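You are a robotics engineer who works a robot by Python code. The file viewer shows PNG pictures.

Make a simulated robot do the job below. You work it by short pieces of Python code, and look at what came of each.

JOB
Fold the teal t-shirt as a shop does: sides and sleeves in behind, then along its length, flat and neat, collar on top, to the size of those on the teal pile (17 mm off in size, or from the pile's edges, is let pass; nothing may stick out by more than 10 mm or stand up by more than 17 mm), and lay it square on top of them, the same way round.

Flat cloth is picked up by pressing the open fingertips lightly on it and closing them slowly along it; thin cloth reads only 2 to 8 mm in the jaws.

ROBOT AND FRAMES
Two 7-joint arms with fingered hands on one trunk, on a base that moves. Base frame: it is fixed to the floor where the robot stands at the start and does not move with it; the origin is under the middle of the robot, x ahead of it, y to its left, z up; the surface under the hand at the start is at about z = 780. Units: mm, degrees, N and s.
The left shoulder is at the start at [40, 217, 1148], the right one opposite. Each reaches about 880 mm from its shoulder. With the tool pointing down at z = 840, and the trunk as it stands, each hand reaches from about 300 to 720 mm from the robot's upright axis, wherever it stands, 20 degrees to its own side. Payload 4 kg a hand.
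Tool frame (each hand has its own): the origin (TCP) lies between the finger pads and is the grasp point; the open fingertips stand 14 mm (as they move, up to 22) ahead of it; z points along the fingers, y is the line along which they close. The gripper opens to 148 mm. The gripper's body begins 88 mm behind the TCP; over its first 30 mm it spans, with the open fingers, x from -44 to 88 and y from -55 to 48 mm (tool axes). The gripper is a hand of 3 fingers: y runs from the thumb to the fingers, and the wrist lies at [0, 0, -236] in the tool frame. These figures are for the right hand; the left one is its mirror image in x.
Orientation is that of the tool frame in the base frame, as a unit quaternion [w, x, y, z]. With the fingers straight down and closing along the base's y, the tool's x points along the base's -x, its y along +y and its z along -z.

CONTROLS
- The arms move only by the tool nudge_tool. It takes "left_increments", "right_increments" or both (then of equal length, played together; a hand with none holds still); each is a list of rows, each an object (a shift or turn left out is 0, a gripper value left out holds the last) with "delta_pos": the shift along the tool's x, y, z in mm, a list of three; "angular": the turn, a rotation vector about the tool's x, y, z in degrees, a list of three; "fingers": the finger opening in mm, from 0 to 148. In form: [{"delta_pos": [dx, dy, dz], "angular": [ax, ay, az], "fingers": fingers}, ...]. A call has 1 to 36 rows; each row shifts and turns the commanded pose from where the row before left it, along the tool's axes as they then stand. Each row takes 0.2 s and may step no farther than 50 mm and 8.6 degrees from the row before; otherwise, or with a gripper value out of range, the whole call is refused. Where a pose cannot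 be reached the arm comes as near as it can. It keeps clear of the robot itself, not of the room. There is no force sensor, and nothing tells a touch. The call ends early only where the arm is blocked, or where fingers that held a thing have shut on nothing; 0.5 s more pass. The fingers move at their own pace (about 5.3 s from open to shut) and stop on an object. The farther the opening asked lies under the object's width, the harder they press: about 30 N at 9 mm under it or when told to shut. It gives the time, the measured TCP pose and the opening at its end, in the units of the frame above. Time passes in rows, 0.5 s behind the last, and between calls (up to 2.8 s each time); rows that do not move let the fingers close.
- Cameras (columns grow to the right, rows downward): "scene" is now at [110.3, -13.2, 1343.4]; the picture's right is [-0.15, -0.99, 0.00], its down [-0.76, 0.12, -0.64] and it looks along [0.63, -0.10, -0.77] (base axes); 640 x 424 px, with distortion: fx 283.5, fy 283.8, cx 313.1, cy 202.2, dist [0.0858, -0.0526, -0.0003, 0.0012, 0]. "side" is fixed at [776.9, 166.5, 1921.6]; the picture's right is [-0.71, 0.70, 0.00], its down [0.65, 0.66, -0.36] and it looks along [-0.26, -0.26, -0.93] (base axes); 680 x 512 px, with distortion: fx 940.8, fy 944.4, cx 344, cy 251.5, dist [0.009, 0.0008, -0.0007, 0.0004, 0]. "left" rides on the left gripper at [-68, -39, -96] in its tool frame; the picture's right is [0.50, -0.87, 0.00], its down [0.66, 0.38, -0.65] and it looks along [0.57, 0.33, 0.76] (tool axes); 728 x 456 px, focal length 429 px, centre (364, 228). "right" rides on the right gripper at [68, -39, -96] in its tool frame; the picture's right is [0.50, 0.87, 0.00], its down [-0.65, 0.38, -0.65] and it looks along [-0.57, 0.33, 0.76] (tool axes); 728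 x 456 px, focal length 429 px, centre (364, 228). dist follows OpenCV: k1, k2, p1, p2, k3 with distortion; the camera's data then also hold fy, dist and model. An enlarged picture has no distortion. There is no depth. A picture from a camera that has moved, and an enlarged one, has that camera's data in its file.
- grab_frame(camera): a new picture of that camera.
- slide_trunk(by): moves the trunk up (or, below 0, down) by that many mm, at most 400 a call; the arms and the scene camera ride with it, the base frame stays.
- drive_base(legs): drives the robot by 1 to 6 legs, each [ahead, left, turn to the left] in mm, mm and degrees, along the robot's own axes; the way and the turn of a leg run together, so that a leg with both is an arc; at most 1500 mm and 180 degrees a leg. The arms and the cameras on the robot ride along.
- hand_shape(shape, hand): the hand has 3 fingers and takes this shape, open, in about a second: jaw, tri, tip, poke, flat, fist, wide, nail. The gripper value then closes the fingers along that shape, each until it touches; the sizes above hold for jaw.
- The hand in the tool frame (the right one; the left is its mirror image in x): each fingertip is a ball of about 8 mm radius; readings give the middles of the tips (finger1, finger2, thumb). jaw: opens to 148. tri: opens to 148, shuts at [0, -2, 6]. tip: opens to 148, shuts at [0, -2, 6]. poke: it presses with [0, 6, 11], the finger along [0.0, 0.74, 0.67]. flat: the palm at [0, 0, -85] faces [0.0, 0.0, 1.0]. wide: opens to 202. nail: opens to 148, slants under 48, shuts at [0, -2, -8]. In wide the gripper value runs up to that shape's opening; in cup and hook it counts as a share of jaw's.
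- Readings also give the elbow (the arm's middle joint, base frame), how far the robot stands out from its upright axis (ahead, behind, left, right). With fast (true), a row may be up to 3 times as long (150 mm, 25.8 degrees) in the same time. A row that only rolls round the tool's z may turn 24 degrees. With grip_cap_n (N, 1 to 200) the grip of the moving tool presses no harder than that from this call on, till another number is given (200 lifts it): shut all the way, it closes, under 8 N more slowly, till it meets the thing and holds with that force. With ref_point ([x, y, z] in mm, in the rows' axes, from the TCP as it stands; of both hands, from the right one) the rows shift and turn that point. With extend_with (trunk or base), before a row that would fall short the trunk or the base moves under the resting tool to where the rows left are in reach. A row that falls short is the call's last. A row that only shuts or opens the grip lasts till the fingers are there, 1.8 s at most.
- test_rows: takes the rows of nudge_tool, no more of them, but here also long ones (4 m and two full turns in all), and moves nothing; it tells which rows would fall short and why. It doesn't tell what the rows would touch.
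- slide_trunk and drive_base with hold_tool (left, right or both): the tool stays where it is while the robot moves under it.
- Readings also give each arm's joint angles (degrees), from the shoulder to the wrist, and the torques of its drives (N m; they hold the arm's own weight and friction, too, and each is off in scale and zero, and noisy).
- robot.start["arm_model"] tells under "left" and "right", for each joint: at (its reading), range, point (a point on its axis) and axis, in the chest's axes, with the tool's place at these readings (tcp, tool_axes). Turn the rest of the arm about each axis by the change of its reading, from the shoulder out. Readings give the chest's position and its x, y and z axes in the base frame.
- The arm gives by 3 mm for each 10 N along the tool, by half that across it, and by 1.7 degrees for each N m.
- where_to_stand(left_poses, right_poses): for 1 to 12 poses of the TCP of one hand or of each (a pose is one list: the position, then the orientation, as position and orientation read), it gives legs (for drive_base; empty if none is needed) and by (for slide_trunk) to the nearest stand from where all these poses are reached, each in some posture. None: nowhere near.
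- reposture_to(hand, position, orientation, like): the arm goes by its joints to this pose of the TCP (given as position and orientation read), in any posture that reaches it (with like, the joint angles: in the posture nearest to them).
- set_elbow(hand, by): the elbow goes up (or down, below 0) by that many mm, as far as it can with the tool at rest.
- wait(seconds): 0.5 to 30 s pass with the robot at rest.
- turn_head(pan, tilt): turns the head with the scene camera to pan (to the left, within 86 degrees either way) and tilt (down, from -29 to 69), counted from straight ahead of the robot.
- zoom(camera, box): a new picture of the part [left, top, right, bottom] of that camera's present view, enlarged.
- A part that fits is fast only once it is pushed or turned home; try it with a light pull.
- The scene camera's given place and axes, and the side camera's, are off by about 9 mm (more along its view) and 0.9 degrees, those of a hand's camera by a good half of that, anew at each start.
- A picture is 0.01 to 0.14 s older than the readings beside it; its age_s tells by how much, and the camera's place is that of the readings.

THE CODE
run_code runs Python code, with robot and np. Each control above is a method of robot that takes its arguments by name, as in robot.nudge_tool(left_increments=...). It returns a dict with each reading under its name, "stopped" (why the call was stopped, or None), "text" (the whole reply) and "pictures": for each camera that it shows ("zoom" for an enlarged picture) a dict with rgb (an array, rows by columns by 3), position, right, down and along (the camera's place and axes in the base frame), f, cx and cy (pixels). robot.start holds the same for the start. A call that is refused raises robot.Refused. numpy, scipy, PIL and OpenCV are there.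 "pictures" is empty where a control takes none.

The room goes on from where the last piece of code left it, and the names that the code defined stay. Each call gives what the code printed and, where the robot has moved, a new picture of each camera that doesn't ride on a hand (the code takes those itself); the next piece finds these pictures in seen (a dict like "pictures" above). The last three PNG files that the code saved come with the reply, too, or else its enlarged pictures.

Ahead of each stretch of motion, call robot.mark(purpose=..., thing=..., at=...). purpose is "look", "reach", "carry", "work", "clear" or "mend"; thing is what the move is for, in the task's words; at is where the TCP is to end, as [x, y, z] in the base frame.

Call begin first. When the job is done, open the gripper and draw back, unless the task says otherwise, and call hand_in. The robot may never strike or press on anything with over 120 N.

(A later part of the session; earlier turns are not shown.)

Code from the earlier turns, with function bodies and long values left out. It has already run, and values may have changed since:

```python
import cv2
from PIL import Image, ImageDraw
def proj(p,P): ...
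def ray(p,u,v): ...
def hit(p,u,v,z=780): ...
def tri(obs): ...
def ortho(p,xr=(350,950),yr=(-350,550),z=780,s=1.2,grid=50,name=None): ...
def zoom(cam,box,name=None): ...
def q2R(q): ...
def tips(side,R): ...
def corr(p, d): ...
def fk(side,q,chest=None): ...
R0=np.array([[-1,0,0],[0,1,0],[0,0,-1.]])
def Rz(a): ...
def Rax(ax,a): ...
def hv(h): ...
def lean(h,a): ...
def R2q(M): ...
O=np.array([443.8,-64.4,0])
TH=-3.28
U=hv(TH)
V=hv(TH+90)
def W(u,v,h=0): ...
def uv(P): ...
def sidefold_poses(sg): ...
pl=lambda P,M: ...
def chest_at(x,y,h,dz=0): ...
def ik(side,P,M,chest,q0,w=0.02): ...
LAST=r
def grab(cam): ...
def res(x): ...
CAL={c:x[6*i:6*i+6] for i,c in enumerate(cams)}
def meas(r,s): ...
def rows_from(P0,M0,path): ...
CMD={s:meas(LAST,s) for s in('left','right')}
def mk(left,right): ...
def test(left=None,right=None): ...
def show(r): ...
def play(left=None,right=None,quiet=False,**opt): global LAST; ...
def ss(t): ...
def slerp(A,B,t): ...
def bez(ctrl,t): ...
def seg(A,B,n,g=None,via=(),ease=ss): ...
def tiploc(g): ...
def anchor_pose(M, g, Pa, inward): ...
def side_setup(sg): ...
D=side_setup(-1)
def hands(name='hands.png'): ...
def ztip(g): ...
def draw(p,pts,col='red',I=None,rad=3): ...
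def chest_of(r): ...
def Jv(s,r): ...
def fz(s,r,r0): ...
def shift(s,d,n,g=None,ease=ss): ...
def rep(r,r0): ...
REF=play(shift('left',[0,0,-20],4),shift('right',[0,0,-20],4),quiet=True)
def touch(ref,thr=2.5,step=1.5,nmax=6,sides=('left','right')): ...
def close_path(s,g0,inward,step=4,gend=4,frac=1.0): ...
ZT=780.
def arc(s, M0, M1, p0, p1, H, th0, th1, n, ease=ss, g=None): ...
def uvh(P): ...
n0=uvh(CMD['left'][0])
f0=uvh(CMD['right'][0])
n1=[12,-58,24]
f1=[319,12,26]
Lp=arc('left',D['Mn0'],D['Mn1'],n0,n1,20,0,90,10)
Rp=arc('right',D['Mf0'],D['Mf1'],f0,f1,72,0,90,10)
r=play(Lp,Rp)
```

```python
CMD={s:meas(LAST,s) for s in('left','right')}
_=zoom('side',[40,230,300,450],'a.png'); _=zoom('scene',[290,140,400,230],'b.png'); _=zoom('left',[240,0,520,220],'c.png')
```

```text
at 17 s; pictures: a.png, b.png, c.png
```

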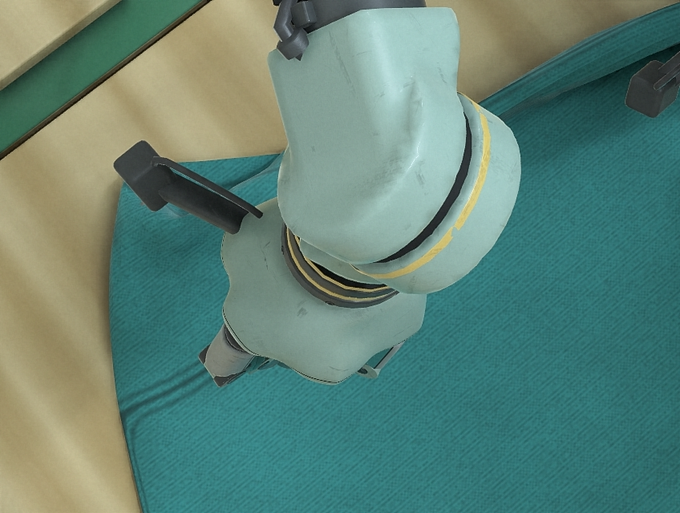

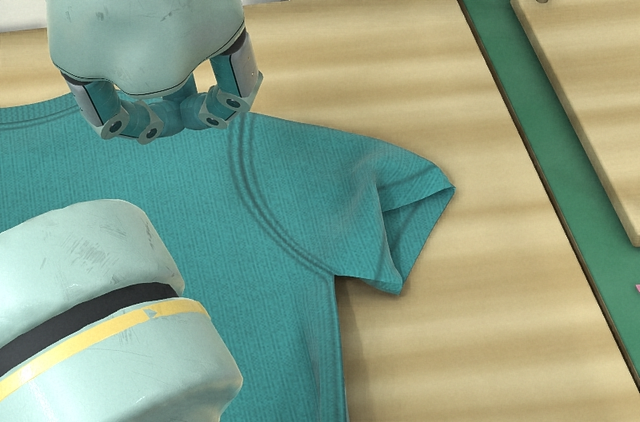

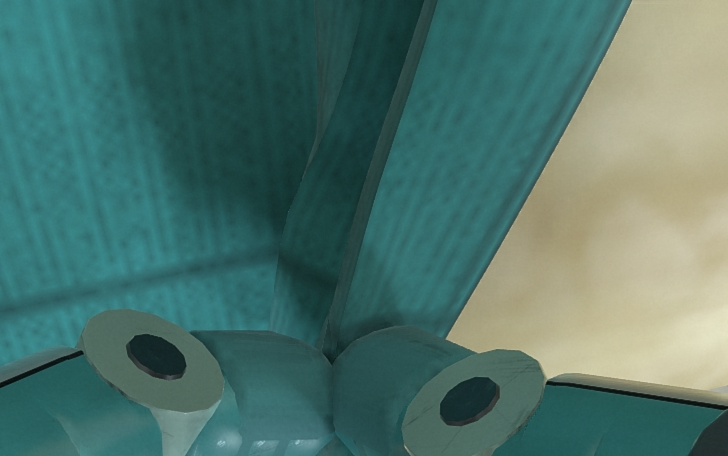

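```python
CAL['left'][3:]=[0,0,2]; CAL['right'][3:]=[0.5,0.3,-2]
def Z(cam,box,name=None): return corr(zoom(cam,box,name),CAL[cam])
def G(cam): return corr(grab(cam),CAL[cam])
def orthoUV(p,ur=(-40,480),vr=(-300,300),z=783,s=1.6,grid=50,name=None):
    us=np.arange(ur[1],ur[0],-1/s); vs=np.arange(vr[1],vr[0],-1/s)
    A,B=np.meshgrid(us,vs,indexing='ij')
    P=O+A[...,None]*U+B[...,None]*V+np.array([0,0,z])
    q=proj(p,P).astype(np.float32); q[((P-p['position'])@p['along'])<=0]=-10
    I=Image.fromarray(cv2.remap(np.ascontiguousarray(p['rgb']),q[...,0],q[...,1],cv2.INTER_CUBIC))
    if grid:
        Dr=ImageDraw.Draw(I,'RGBA')
        for x in range(int(np.ceil(ur[0]/grid))*grid,int(ur[1])+1,grid):
            rr=(ur[1]-x)*s; Dr.line([(0,rr),(I.width,rr)],fill=(255,0,0,60)); Dr.text((2,rr),str(x),fill=(255,0,0,255))
        for y in range(int(np.ceil(vr[0]/grid))*grid,int(vr[1])+1,grid):
            c=(vr[1]-y)*s; Dr.line([(c,0),(c,I.height)],fill=(255,0,0,60)); Dr.text((c+2,2),str(y),fill=(255,0,0,255))
    if name: I.save(name)
    return I
zs=Z('scene',[290,140,400,230])
for k,(u_,v_) in dict(top=(455,187),low=(398,295),pit=(334,274),sh=(246,113)).items(): print(k,uv(hit(zs,u_,v_,783)).round(0))
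for z in(795,805,815,825): print(z,uv(hit(zs,376,180,z)).round(0))
orthoUV(zs,ur=(200,460),vr=(-300,-60),s=3,grid=20,name='a.png')
orthoUV(G('side'),name='b.png')
orthoUV(G('scene'),name='c.png')
```

```text
top [ 319. -250.]
low [ 246. -197.]
pit [ 266. -167.]
sh [ 399. -144.]
795 [ 320. -203.]
805 [ 311. -199.]
815 [ 301. -196.]
825 [ 292. -192.]
at 17 s; pictures: a.png, b.png, c.png
```

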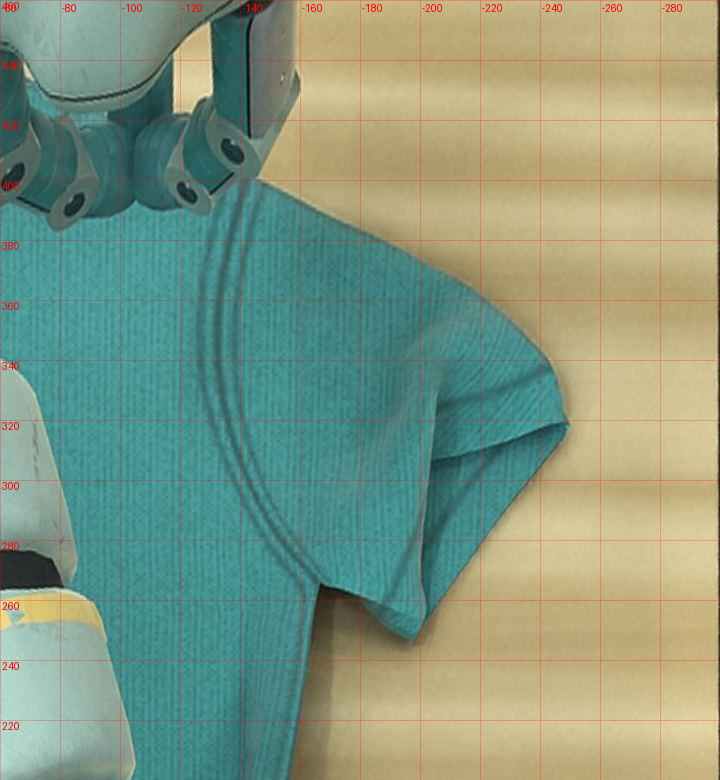

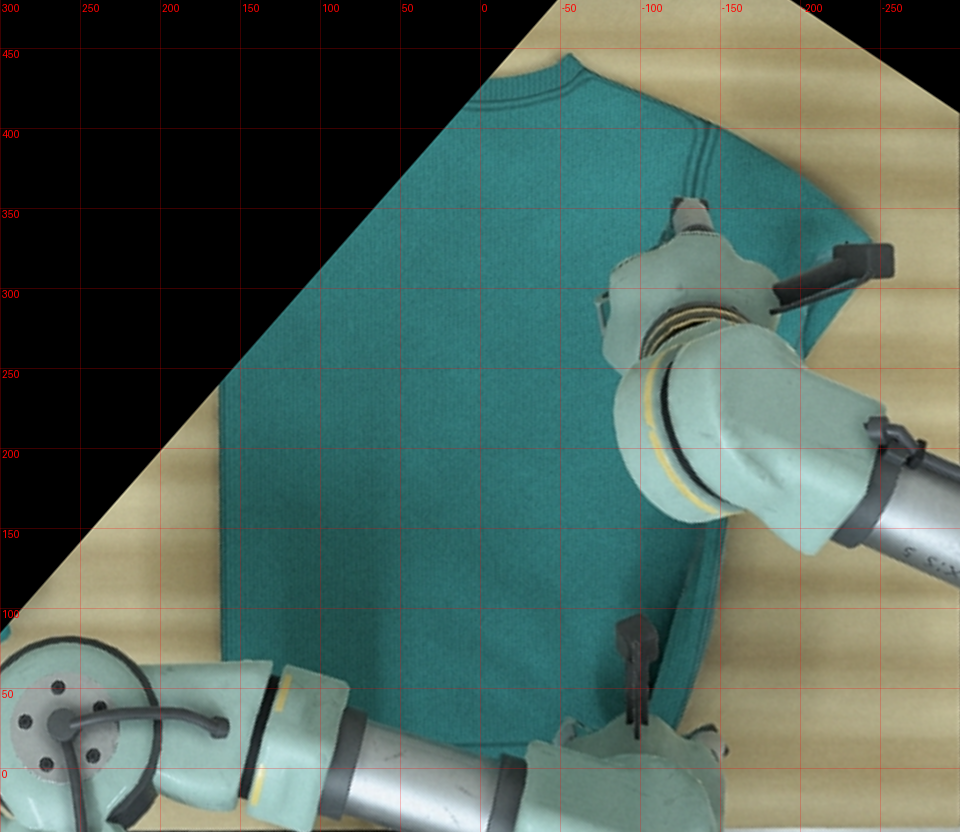

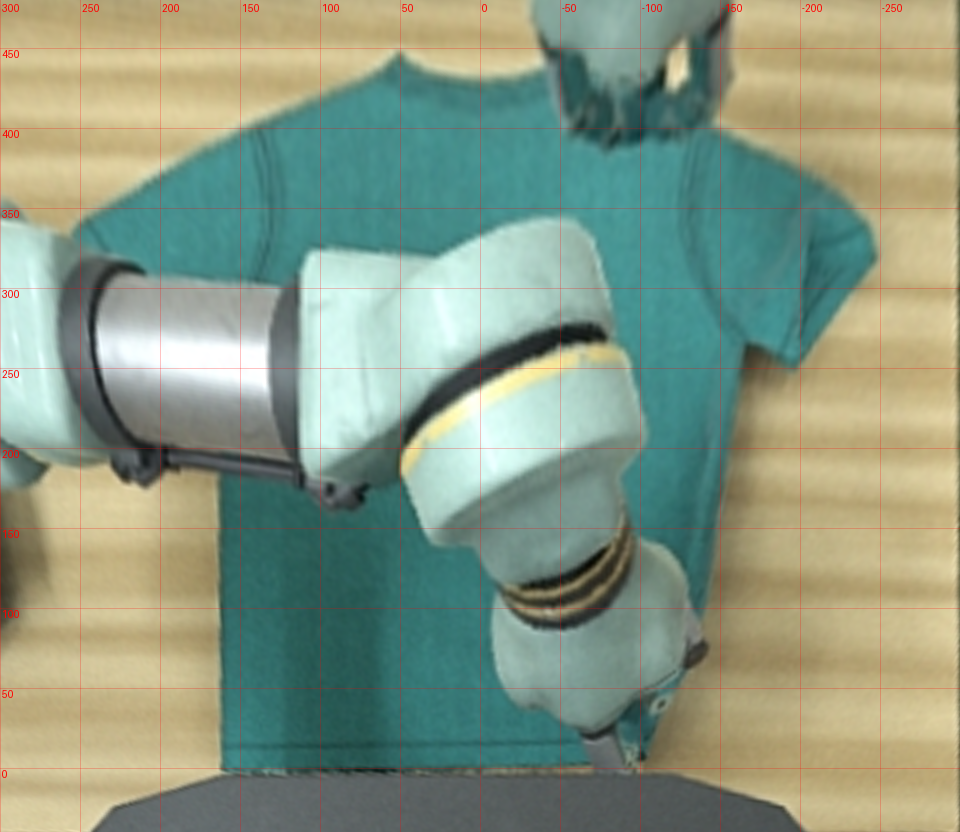

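```python
G1=60
Mf0=lean(TH-35,15)@Rz(TH+55)@R0
pre=(anchor_pose(Mf0,G1,W(369,-179,10+12),V),Mf0)
print(pre[0].round(1),[(uvh(pre[0]+Mf0@t).round(0)) for t in tiploc(G1)])
Rp=seg(CMD['right'],pre,13,G1,via=[[790,-270,885],pre[0]+[0,0,50]])
test(None,Rp)
robot.mark(purpose='mend',thing='grip the slipped right sleeve anew',at=[float(t) for t in pre[0]])
REF=play(None,Rp)
HL,HR=hands()
T=tips('right',LAST); print([uvh(t).round(0) for t in T])
I=draw(corr(HR,CAL['right']),[np.r_[t[:2],783] for t in T],'yellow'); I.save('a.png')
```

```text
[ 794.9 -300.6  812.1] [array([ 331., -233.,   22.]), array([ 369., -179.,   22.]), array([ 395., -238.,   37.])]
right_increments 13 max step 20.8 3.8
every row is in reach
right fingertips at the last pose, as now bent (base frame): [[790.0, -304.0, 805.0], [797.0, -296.0, 805.0], [801.0, -306.0, 808.0]]
left [ 449.6 -152.5  818.9] err [ 0.  -0.3 -0.4] [ 0.1 -0.1  0.1] gap 11.8 tipz [np.float64(814.6), np.float64(817.4), np.float64(817.8)] tq [13.96, -1.71, 7.7, 0.9, -0.06, -0.18, 0.1]
right [ 795.6 -301.7  812.1] err [ 0.7 -1.1 -0. ] [ 0.1 -0.1  0.2] gap 60.3 tipz [np.float64(801.9), np.float64(801.1), np.float64(815.8)] tq [18.51, -0.36, 6.35, -0.34, -0.21, -0.24, 0.01]
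t 19.8 stopped None
[array([ 332., -234.,   22.]), array([ 370., -181.,   21.]), array([ 397., -238.,   36.])]
at 20 s; pictures: scene, side, hands.png, a.png
```

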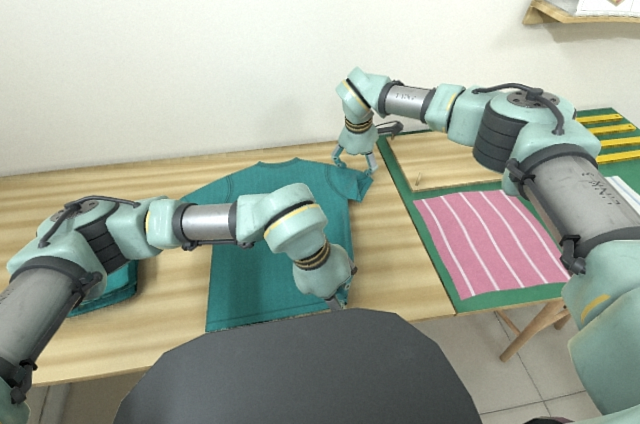

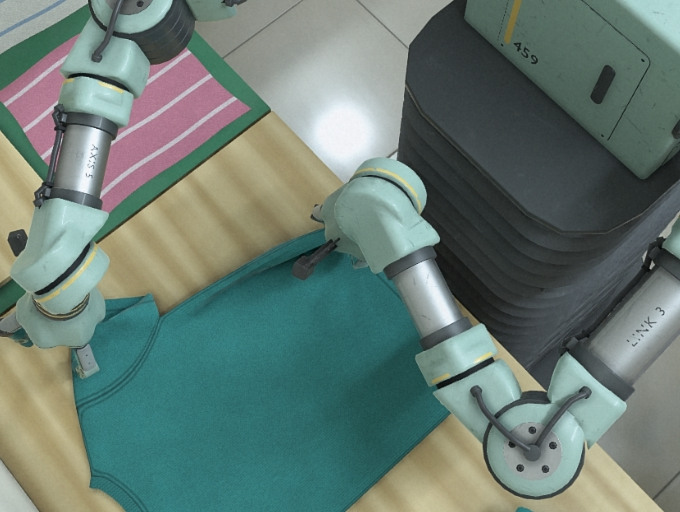

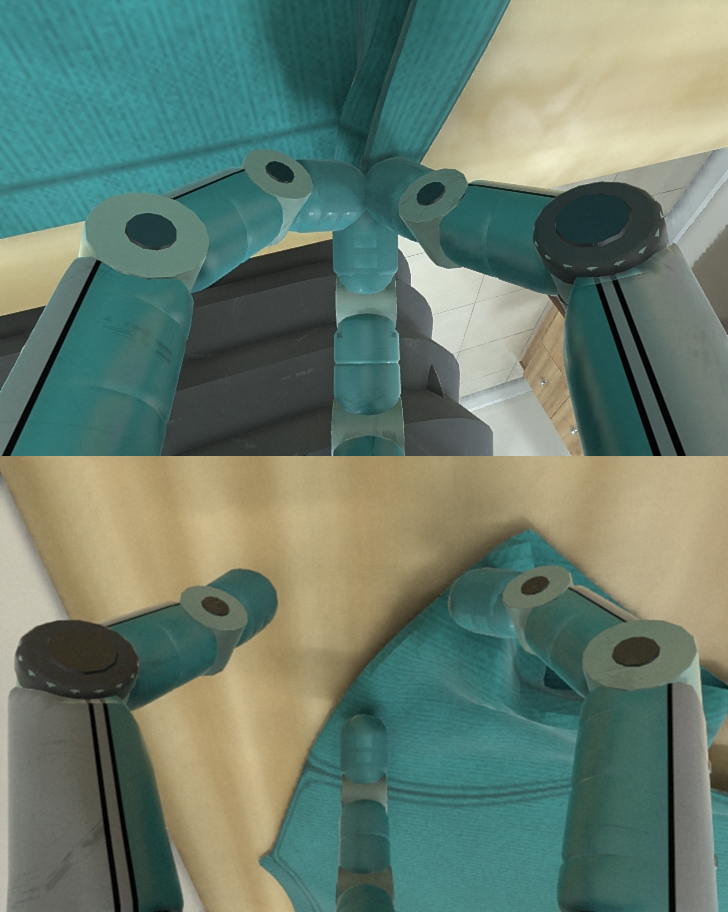

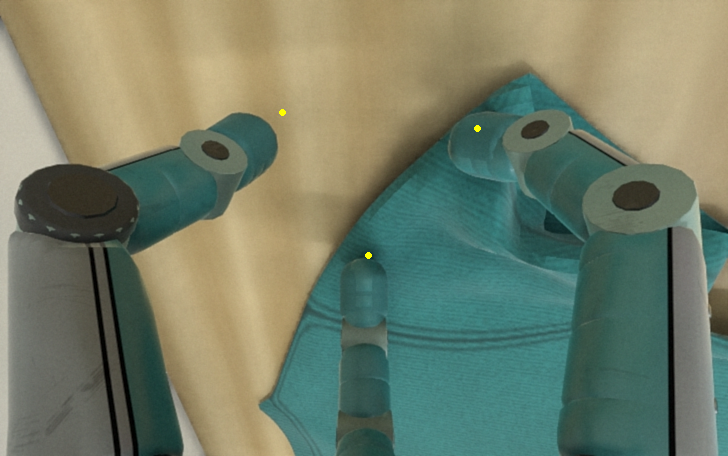

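```python
d=3*hv(TH+145)+np.array([0,0,-16.5])
r=play(None,shift('right',d,5),quiet=True); rep(r,REF)
A1=grab('right')
def close_seq(s,g0,gs,inward,frac=1.0,gend=4,dz=0):
    P,M=CMD[s]; base=anchor_pose(M,g0,np.zeros(3),inward); out=[]
    for i,g in enumerate(gs):
        d=anchor_pose(M,max(g,gend),np.zeros(3),inward)-base; d[:2]*=frac; d[2]+=dz*(i+1)/len(gs)
        out.append((P+d,M,float(g)))
    return out
r=play(None,close_seq('right',60,[57,54,51,48,45,42,39,36,33,30],V),quiet=True); rep(r,REF); print(r['right_fingertips'])
A2=grab('right')
Image.fromarray(np.vstack([A1['rgb'],A2['rgb']])).save('hands.png')
_=zoom('scene',[300,130,400,210],'a.png')
```

```text
left cmdz 819.3 z 819.1 tips [814.8, 817.6, 818.0] gap 11.8 Fz -0.8 | right cmdz 795.6 z 800.3 tips [790.7, 790.3, 803.9] gap 60.7 Fz 8.9
left cmdz 819.3 z 819.4 tips [815.1, 817.9, 818.3] gap 11.8 Fz 0.3 | right cmdz 793.7 z 797.6 tips [789.8, 789.8, 797.4] gap 28.9 Fz 8.6
[[17.3, 9.2, 5.5], [-17.7, 10.6, 5.3], [0.5, -23.2, 6.4]]
at 24 s; pictures: scene, side, hands.png, a.png
```

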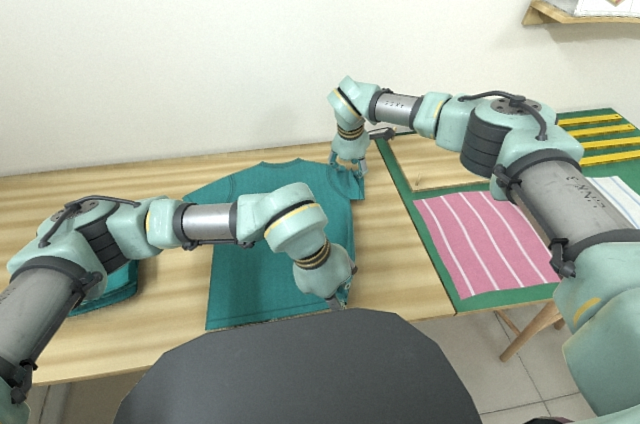

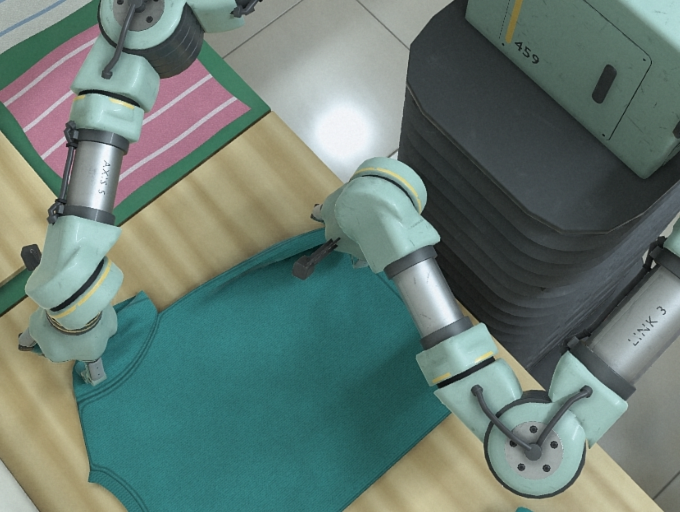

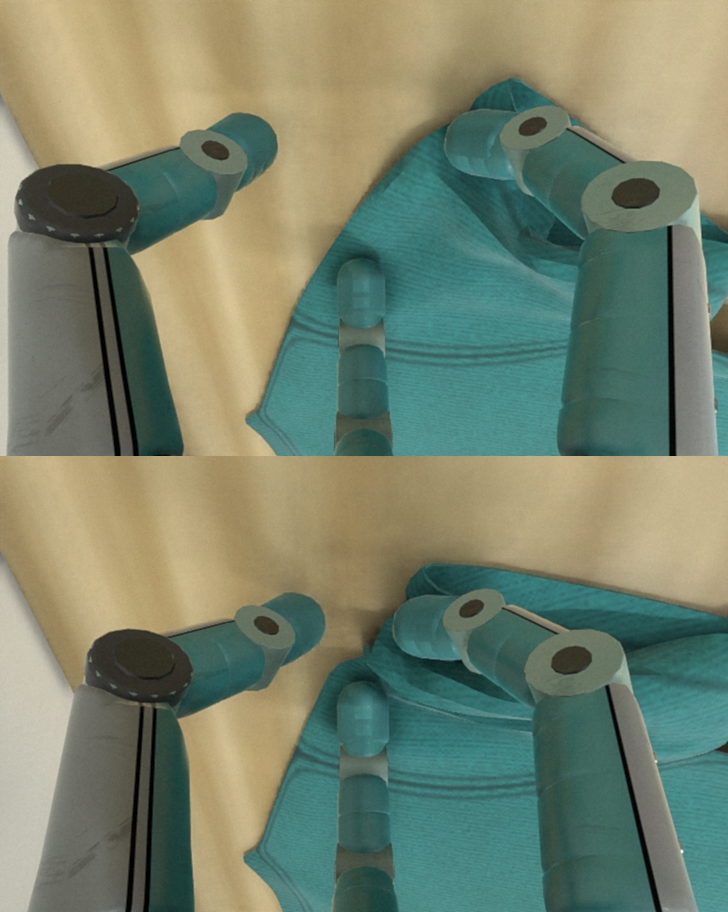

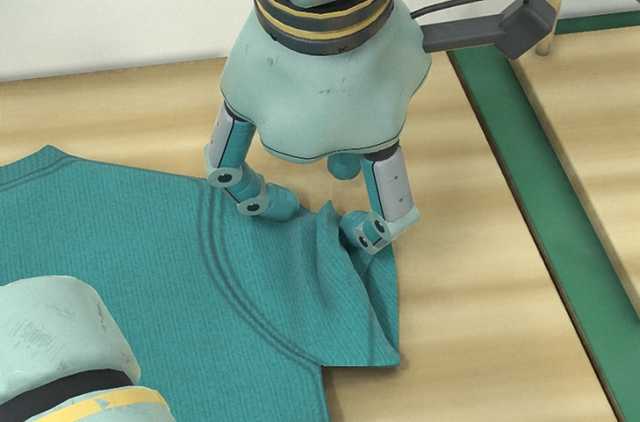

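```python
r=play(None,close_seq('right',30,[27,24,21,18,15,12,8,4,0,0],V,gend=0,dz=1.0),quiet=True); rep(r,REF); print(r['right_fingertips'])
_=zoom('right',[240,70,520,290],'b.png')
_=zoom('scene',[300,130,400,210],'a.png')
```

```text
left cmdz 819.3 z 819.2 tips [814.9, 817.7, 818.1] gap 11.8 Fz -0.7 | right cmdz 792.8 z 793.7 tips [791.2, 789.7, 791.7] gap 11.5 Fz 3.5
[[8.8, 2.0, 2.0], [-8.4, 3.6, 3.2], [0.3, -7.7, 4.1]]
at 26 s; pictures: scene, side, b.png, a.png
```

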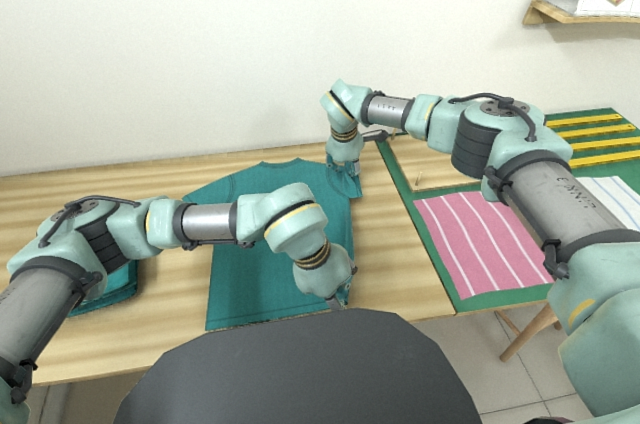

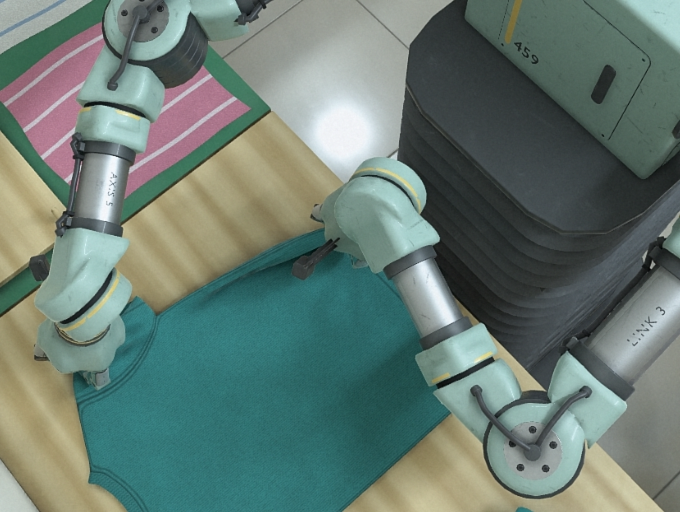

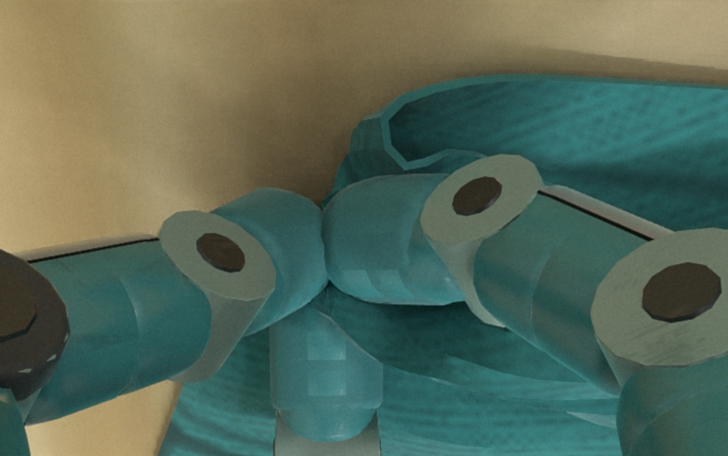

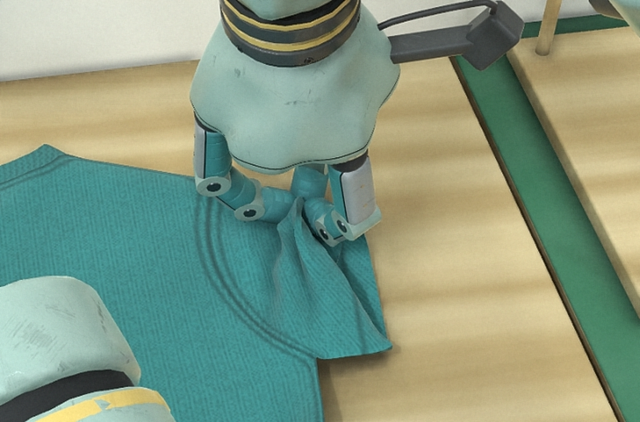

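```python
f0=uvh(CMD['right'][0]); print(f0)
Mf1=lean(TH-90,22)@lean(TH+10,28)@Rz(TH+105)@R0
f1=[366,2,26]; n1=[12,-48,24]
N=18; TE=145
Rp=arc('right',Mf0,Mf1,f0,f1,64,0,TE,N)
Pn,Mn=CMD['left']; Lp=[]
for i in range(1,N+1):
    th=TE*ss(i/N)
    if th<=70: Lp.append((Pn,Mn,None))
    else:
        t=(th-70)/(TE-70); thn=90+(TE-90)*t
        P,M,_=arc('left',D['Mn0'],D['Mn1'],n0,n1,20,thn,thn,1)[0]
        P90=arc('left',D['Mn0'],D['Mn1'],n0,n1,20,90,90,1)[0][0]
        Lp.append((P+(1-t)*(Pn-P90),M,None))
test(Lp+[(W(*n1),D['Mn1'],None),(W(12,10,35),D['Mn1'],None)],Rp+[(W(*f1),Mf1,None),(W(345,65,40),Mf1,None)])
robot.mark(purpose='work',thing='fold the right side and sleeve in',at=[float(t) for t in W(*f1)])
r=play(Lp,Rp)
HL,HR=hands()
orthoUV(G('side'),name='b.png')
```

```text
[ 364.58890117 -184.3688417    12.75127564]
left_increments 20 max step 59.0 6.8
right_increments 20 max step 67.9 11.2
every row is in reach
left fingertips at the last pose, as now bent (base frame): [[459.0, -52.0, 809.0], [452.0, -56.0, 814.0], [460.0, -64.0, 816.0]]
right fingertips at the last pose, as now bent (base frame): [[793.0, -30.0, 821.0], [788.0, -16.0, 812.0], [801.0, -19.0, 819.0]]
left [ 452.3 -120.   814.4] err [-0.3 -0.9 -0.1] [ 0.4  0.1 -0.2] gap 11.8 tipz [np.float64(809.2), np.float64(813.0), np.float64(814.8)] tq [13.22, -0.98, 6.89, 1.61, -0.06, -0.38, 0.1]
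right [ 808.2 -101.9  841.1] err [-0.  -1.7 -0.4] [ 0.  -0.2 -0.2] gap 11.5 tipz [np.float64(841.4), np.float64(834.0), np.float64(840.4)] tq [18.56, -0.1, 5.22, -0.84, -0.47, -0.28, 0.01]
t 31.3 stopped None
at 31 s; pictures: scene, side, hands.png, b.png
```

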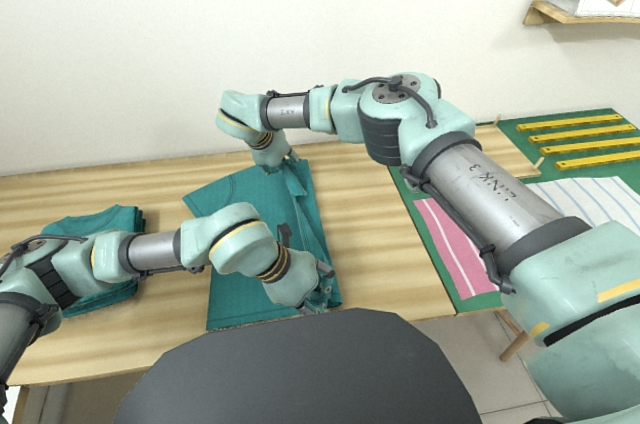

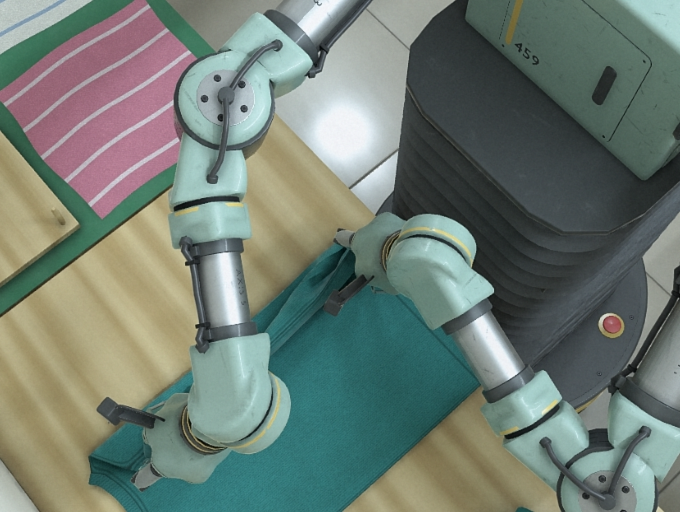

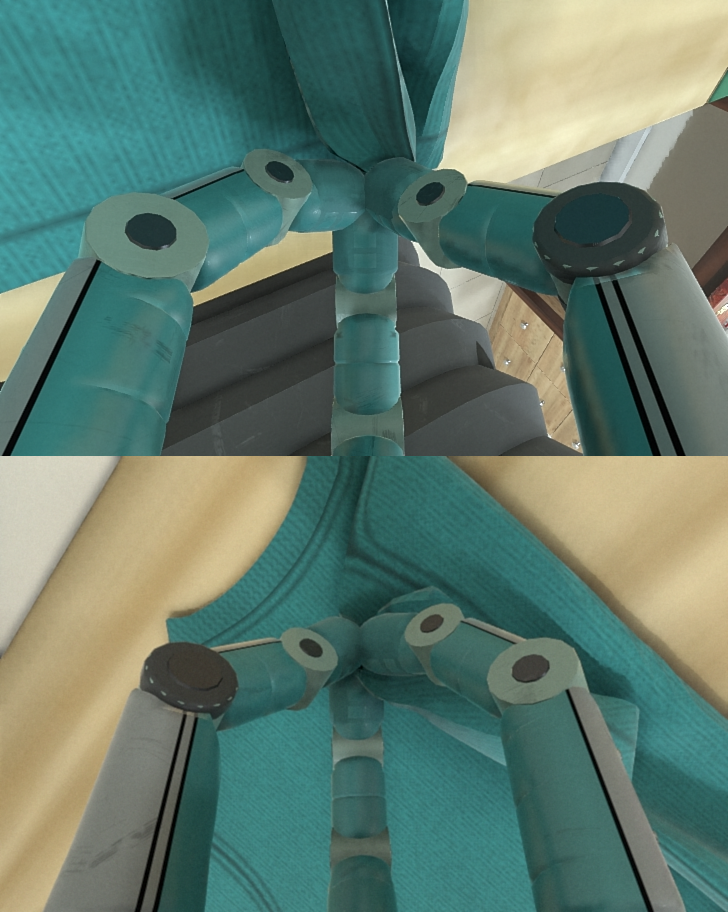

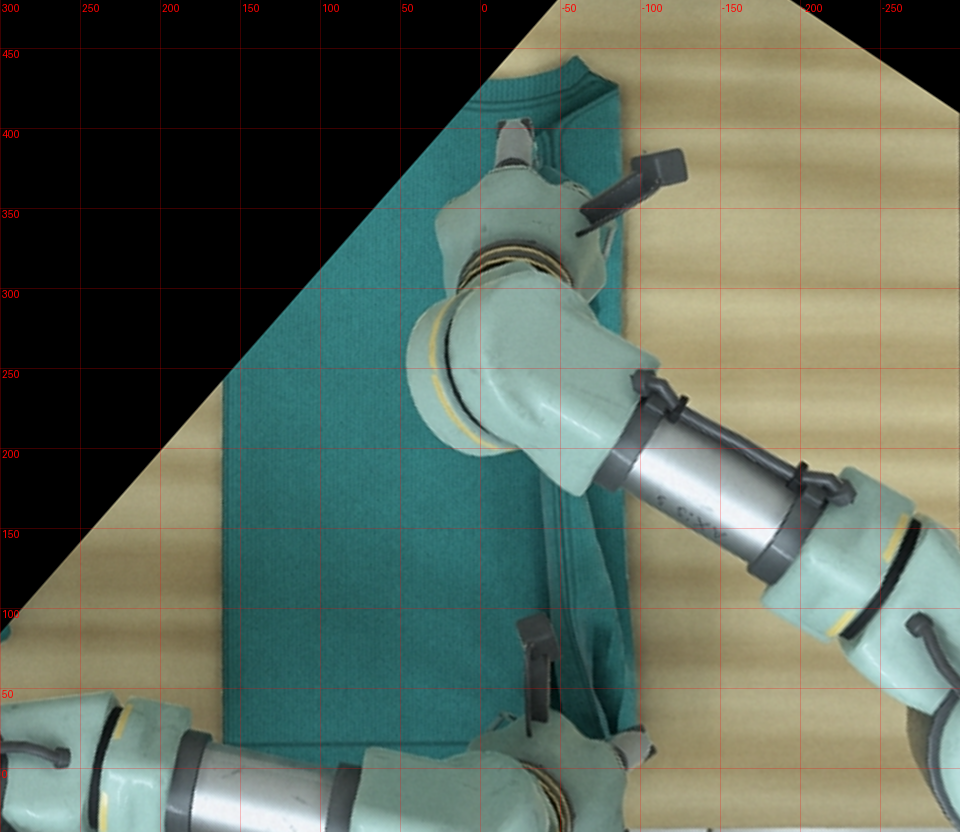

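```python
_=zoom('scene',[240,140,380,240],'a.png'); _=zoom('scene',[250,215,380,320],'b.png'); _=zoom('side',[230,210,400,370],'c.png')
print(uvh(CMD['left'][0]),uvh(CMD['right'][0]))
```

```text
[ 11.96233128 -54.11809783  34.49494418] [365.87240283 -14.85221201  61.51088957]
at 31 s; pictures: a.png, b.png, c.png
```

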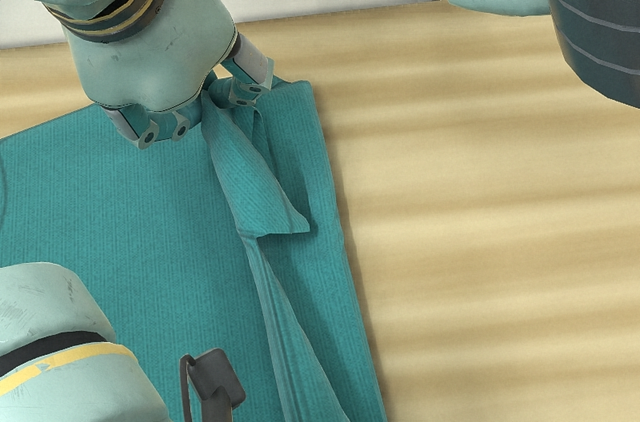

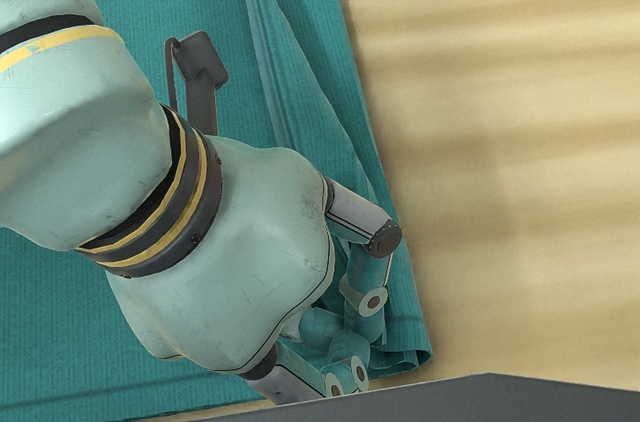

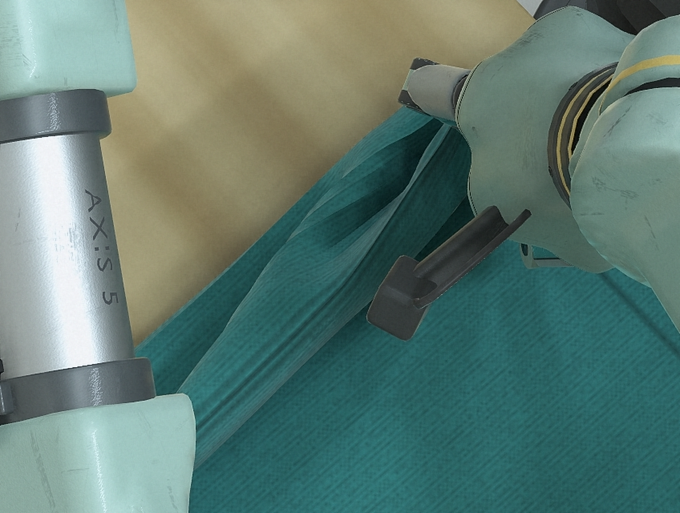

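```python
f1=[365,-8,26]; n1=[12,-45,25]
Lp=seg(CMD['left'],(W(*n1),D['Mn1']),5); Rp=seg(CMD['right'],(W(*f1),Mf1),5)
r=play(Lp,Rp,quiet=True)
def open_path(s,g,n,dv,dz,M1=None):
    P,M=CMD[s]; M1=M if M1 is None else M1
    return [(P+(np.array(dv,float)+np.array([0,0,dz]))*i/n,slerp(M,M1,i/n),g) for i in range(1,n+1)]
Mn2=lean(TH-90,20)@lean(TH+180,3)@Rz(TH+30)@R0
Mf2=lean(TH-90,12)@lean(TH+10,26)@Rz(TH+105)@R0
Lo=open_path('left',28,6,10*V,2,Mn2); Ro=open_path('right',30,6,9*V-3*U,4,Mf2)
for P,M,g in(Lo[-1],Ro[-1]): print([uvh(P+M@t).round(0) for t in tiploc(g)])
r=play(Lo,Ro)
HL,HR=hands()
_=zoom('scene',[240,140,380,240],'a.png'); _=zoom('side',[200,210,400,400],'c.png')
```

```text
[array([-10., -36.,  23.]), array([ 23., -19.,  15.]), array([ 23., -55.,  28.])]
[array([359., -22.,  26.]), array([349.,  15.,  16.]), array([384.,   8.,  34.])]
left [ 453.7 -101.5  806.4] err [-0.1 -1.5 -0.6] [ 0. -0. -0.] gap 26.6 tipz [np.float64(793.7), np.float64(802.6), np.float64(806.5)] tq [13.88, -1.14, 6.7, 0.65, 0.0, -0.2, 0.14]
right [805.1 -86.1 810.3] err [-0.2 -2.   0.3] [-0.   0.1 -0.3] gap 30.3 tipz [np.float64(805.0), np.float64(796.1), np.float64(813.8)] tq [18.09, -0.55, 6.19, -0.19, -0.18, -0.31, -0.04]
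t 34.6 stopped None
at 35 s; pictures: scene, side, hands.png, a.png, c.png
```

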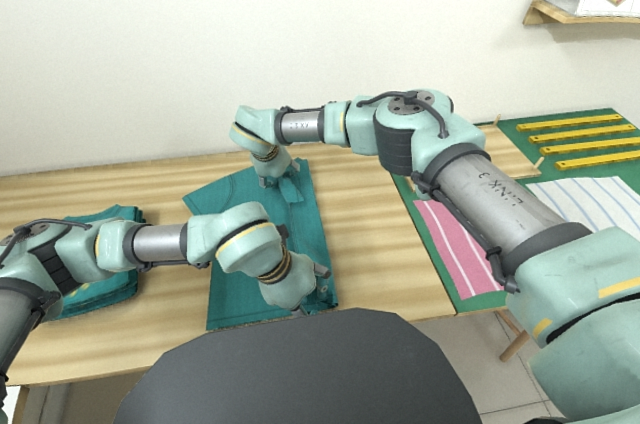

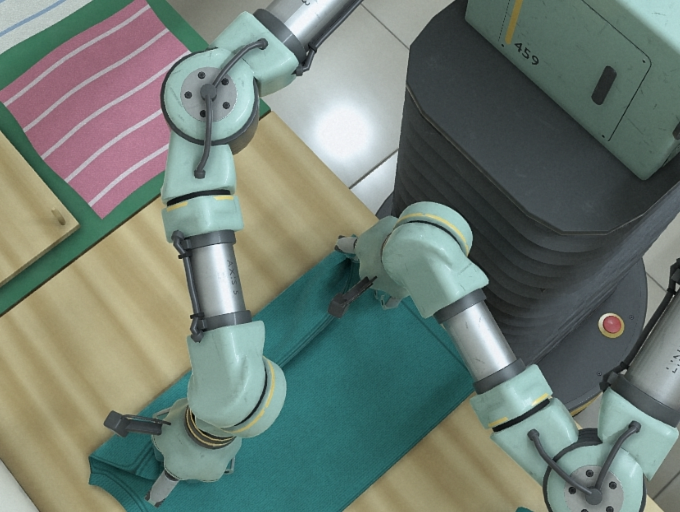

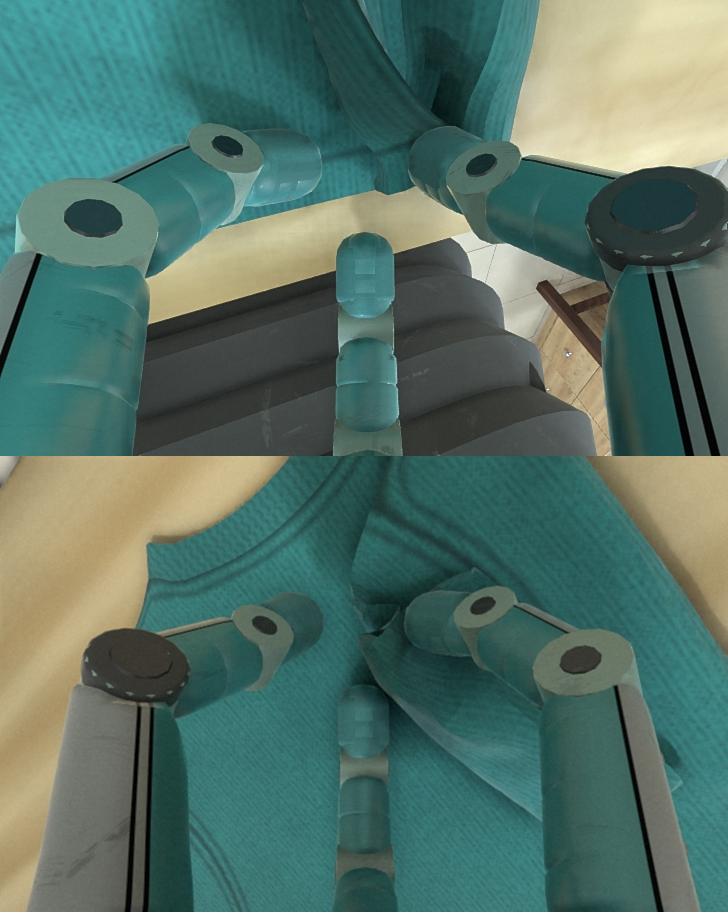

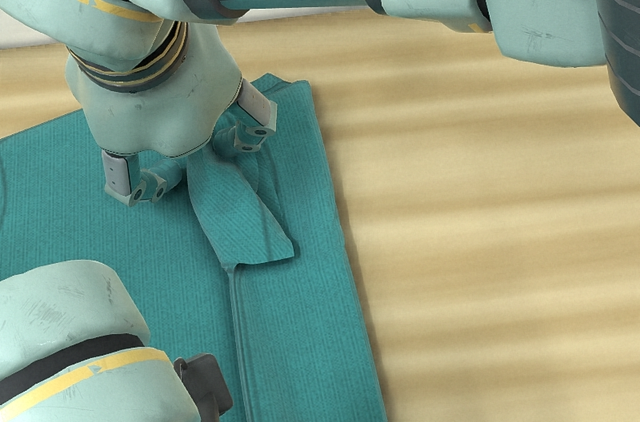

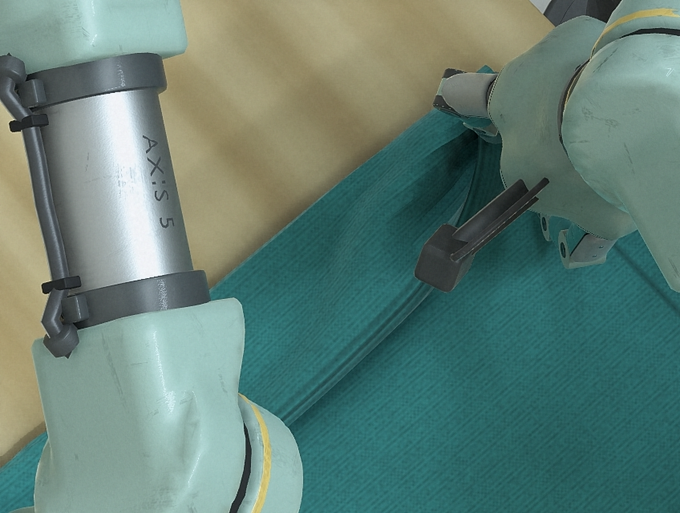

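```python
def tip_path(s,g,idx,pts,Ms,ns):
    # move fingertip idx through (u,v,h) pts with orientations Ms
    P,M=CMD[s]; t=tiploc(g)[idx]; A=P+M@t; out=[]
    for p,M1,n in zip(pts,Ms,ns):
        B=W(*p)
        for i in range(1,n+1):
            Mi=slerp(M,M1,i/n); out.append((A+(B-A)*i/n-Mi@t,Mi,g))
        A,M=B,M1
    return out
Mn3=lean(TH+90,5)@lean(TH+180,3)@Rz(TH+30)@R0
Mf3=lean(TH+90,12)@lean(TH+10,22)@Rz(TH+105)@R0
Lp=tip_path('left',28,2,[(23,-40,20),(22,5,19),(26,30,40)],[Mn3,Mn3,Mn3],[4,7,3])
Rp=tip_path('right',30,0,[(351,-4,19),(322,66,19),(312,88,42)],[Mf3,Mf3,Mf3],[4,7,3])
for pp in(Lp,Rp):
    for k in(1,3,10): P,M,g=pp[k]; print([uvh(P+M@t).round(0) for t in tiploc(g)])
test(Lp,Rp)
robot.mark(purpose='work',thing='stroke the right flap and sleeve flat',at=[float(t) for t in Rp[-1][0]])
r=play(Lp,Rp)
HL,HR=hands()
_=zoom('scene',[220,140,380,250],'a.png'); orthoUV(G('side'),name='b.png')
```

```text
[array([-10., -28.,  23.]), array([ 23., -10.,  19.]), array([ 23., -47.,  24.])]
[array([-10., -21.,  23.]), array([23., -2., 23.]), array([ 23., -40.,  20.])]
[array([-11.,  24.,  22.]), array([22., 43., 22.]), array([22.,  5., 19.])]
[array([355., -13.,  22.]), array([345.,  25.,  21.]), array([380.,  15.,  36.])]
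[array([351.,  -4.,  19.]), array([341.,  34.,  26.]), array([377.,  21.,  37.])]
[array([322.,  66.,  19.]), array([312., 104.,  26.]), array([348.,  91.,  37.])]
left_increments 14 max step 11.0 6.3
right_increments 14 max step 11.1 5.9
every row is in reach
left fingertips at the last pose, as now bent (base frame): [[473.0, 1.0, 823.0], [439.0, -16.0, 823.0], [471.0, -37.0, 819.0]]
right fingertips at the last pose, as now bent (base frame): [[760.0, 4.0, 821.0], [753.0, 43.0, 828.0], [788.0, 28.0, 839.0]]
left [461.4 -18.1 827.5] err [-0.4 -1.2 -0.1] [ 0.1  0.1 -0.1] gap 26.6 tipz [np.float64(822.8), np.float64(823.2), np.float64(819.0)] tq [14.92, -0.63, 7.16, 0.47, 0.12, 0.07, 0.13]
right [763.7  23.2 834.2] err [-1.  -1.7 -0.8] [-0.2  0.2 -0.2] gap 30.3 tipz [np.float64(820.5), np.float64(827.8), np.float64(838.5)] tq [17.51, -1.01, 7.09, 0.93, -0.2, -0.3, -0.08]
t 37.9 stopped None
at 38 s; pictures: scene, side, hands.png, a.png, b.png
```

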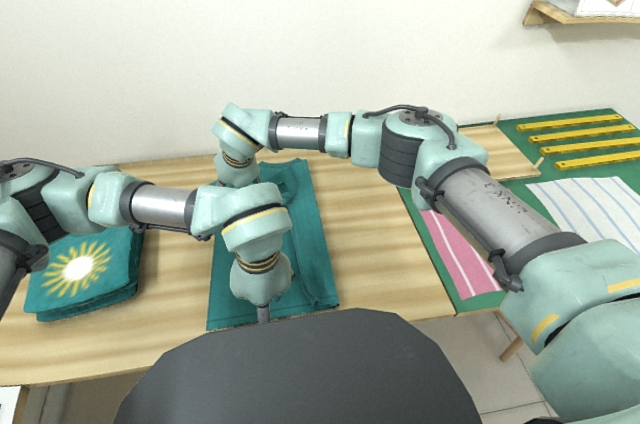

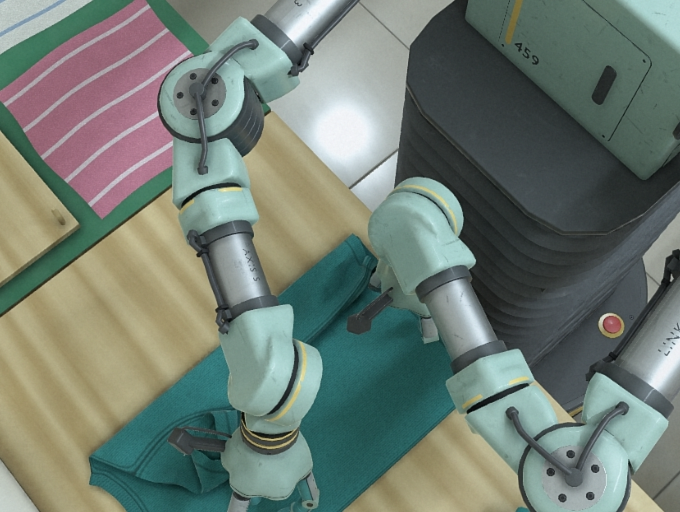

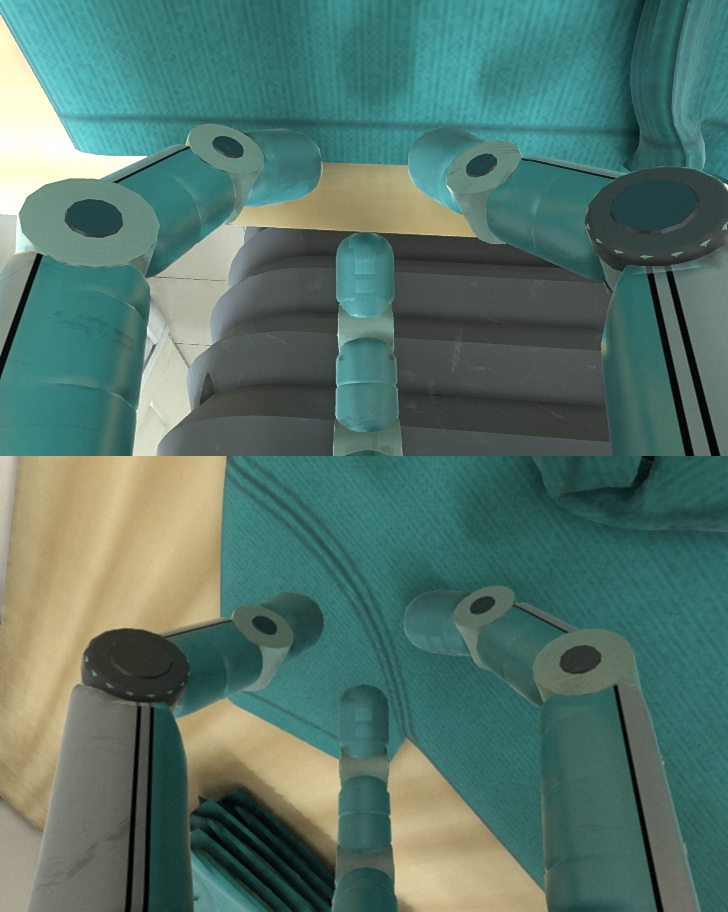

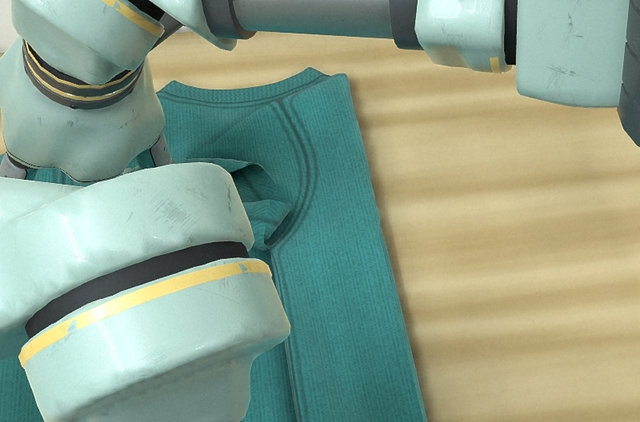

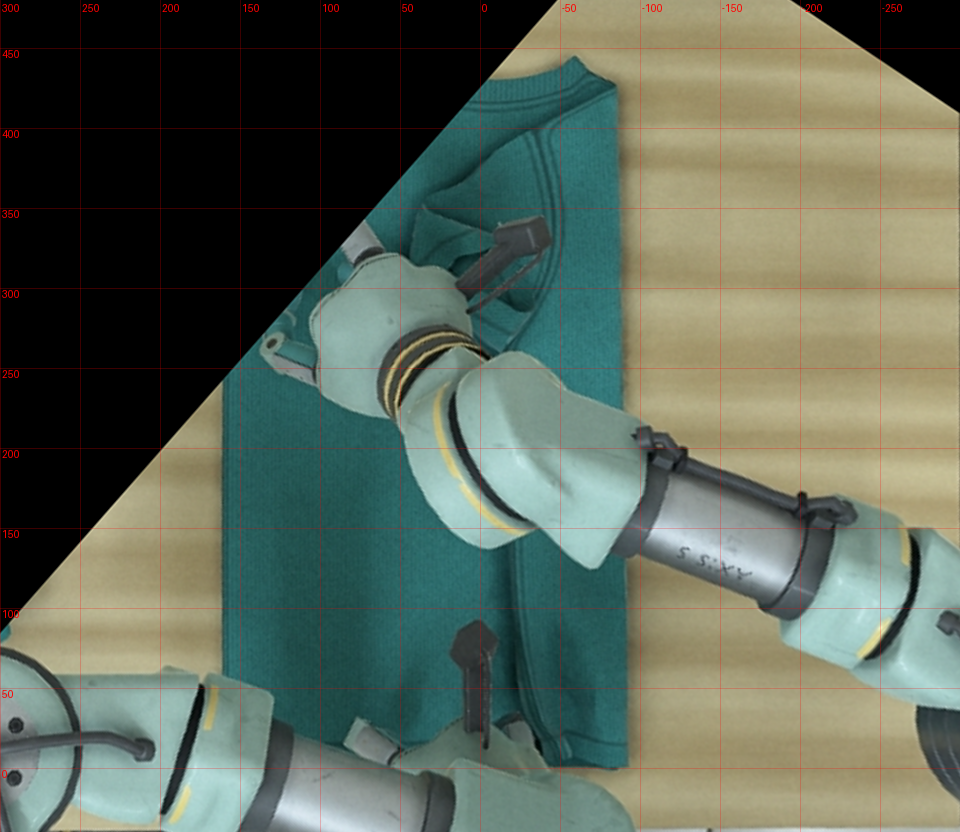

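```python
_=zoom('side',[130,380,290,500],'a.png'); _=zoom('right',[480,0,728,150],'b.png'); _=zoom('scene',[285,265,360,320],'c.png')
```

```text
at 38 s; pictures: a.png, b.png, c.png
```

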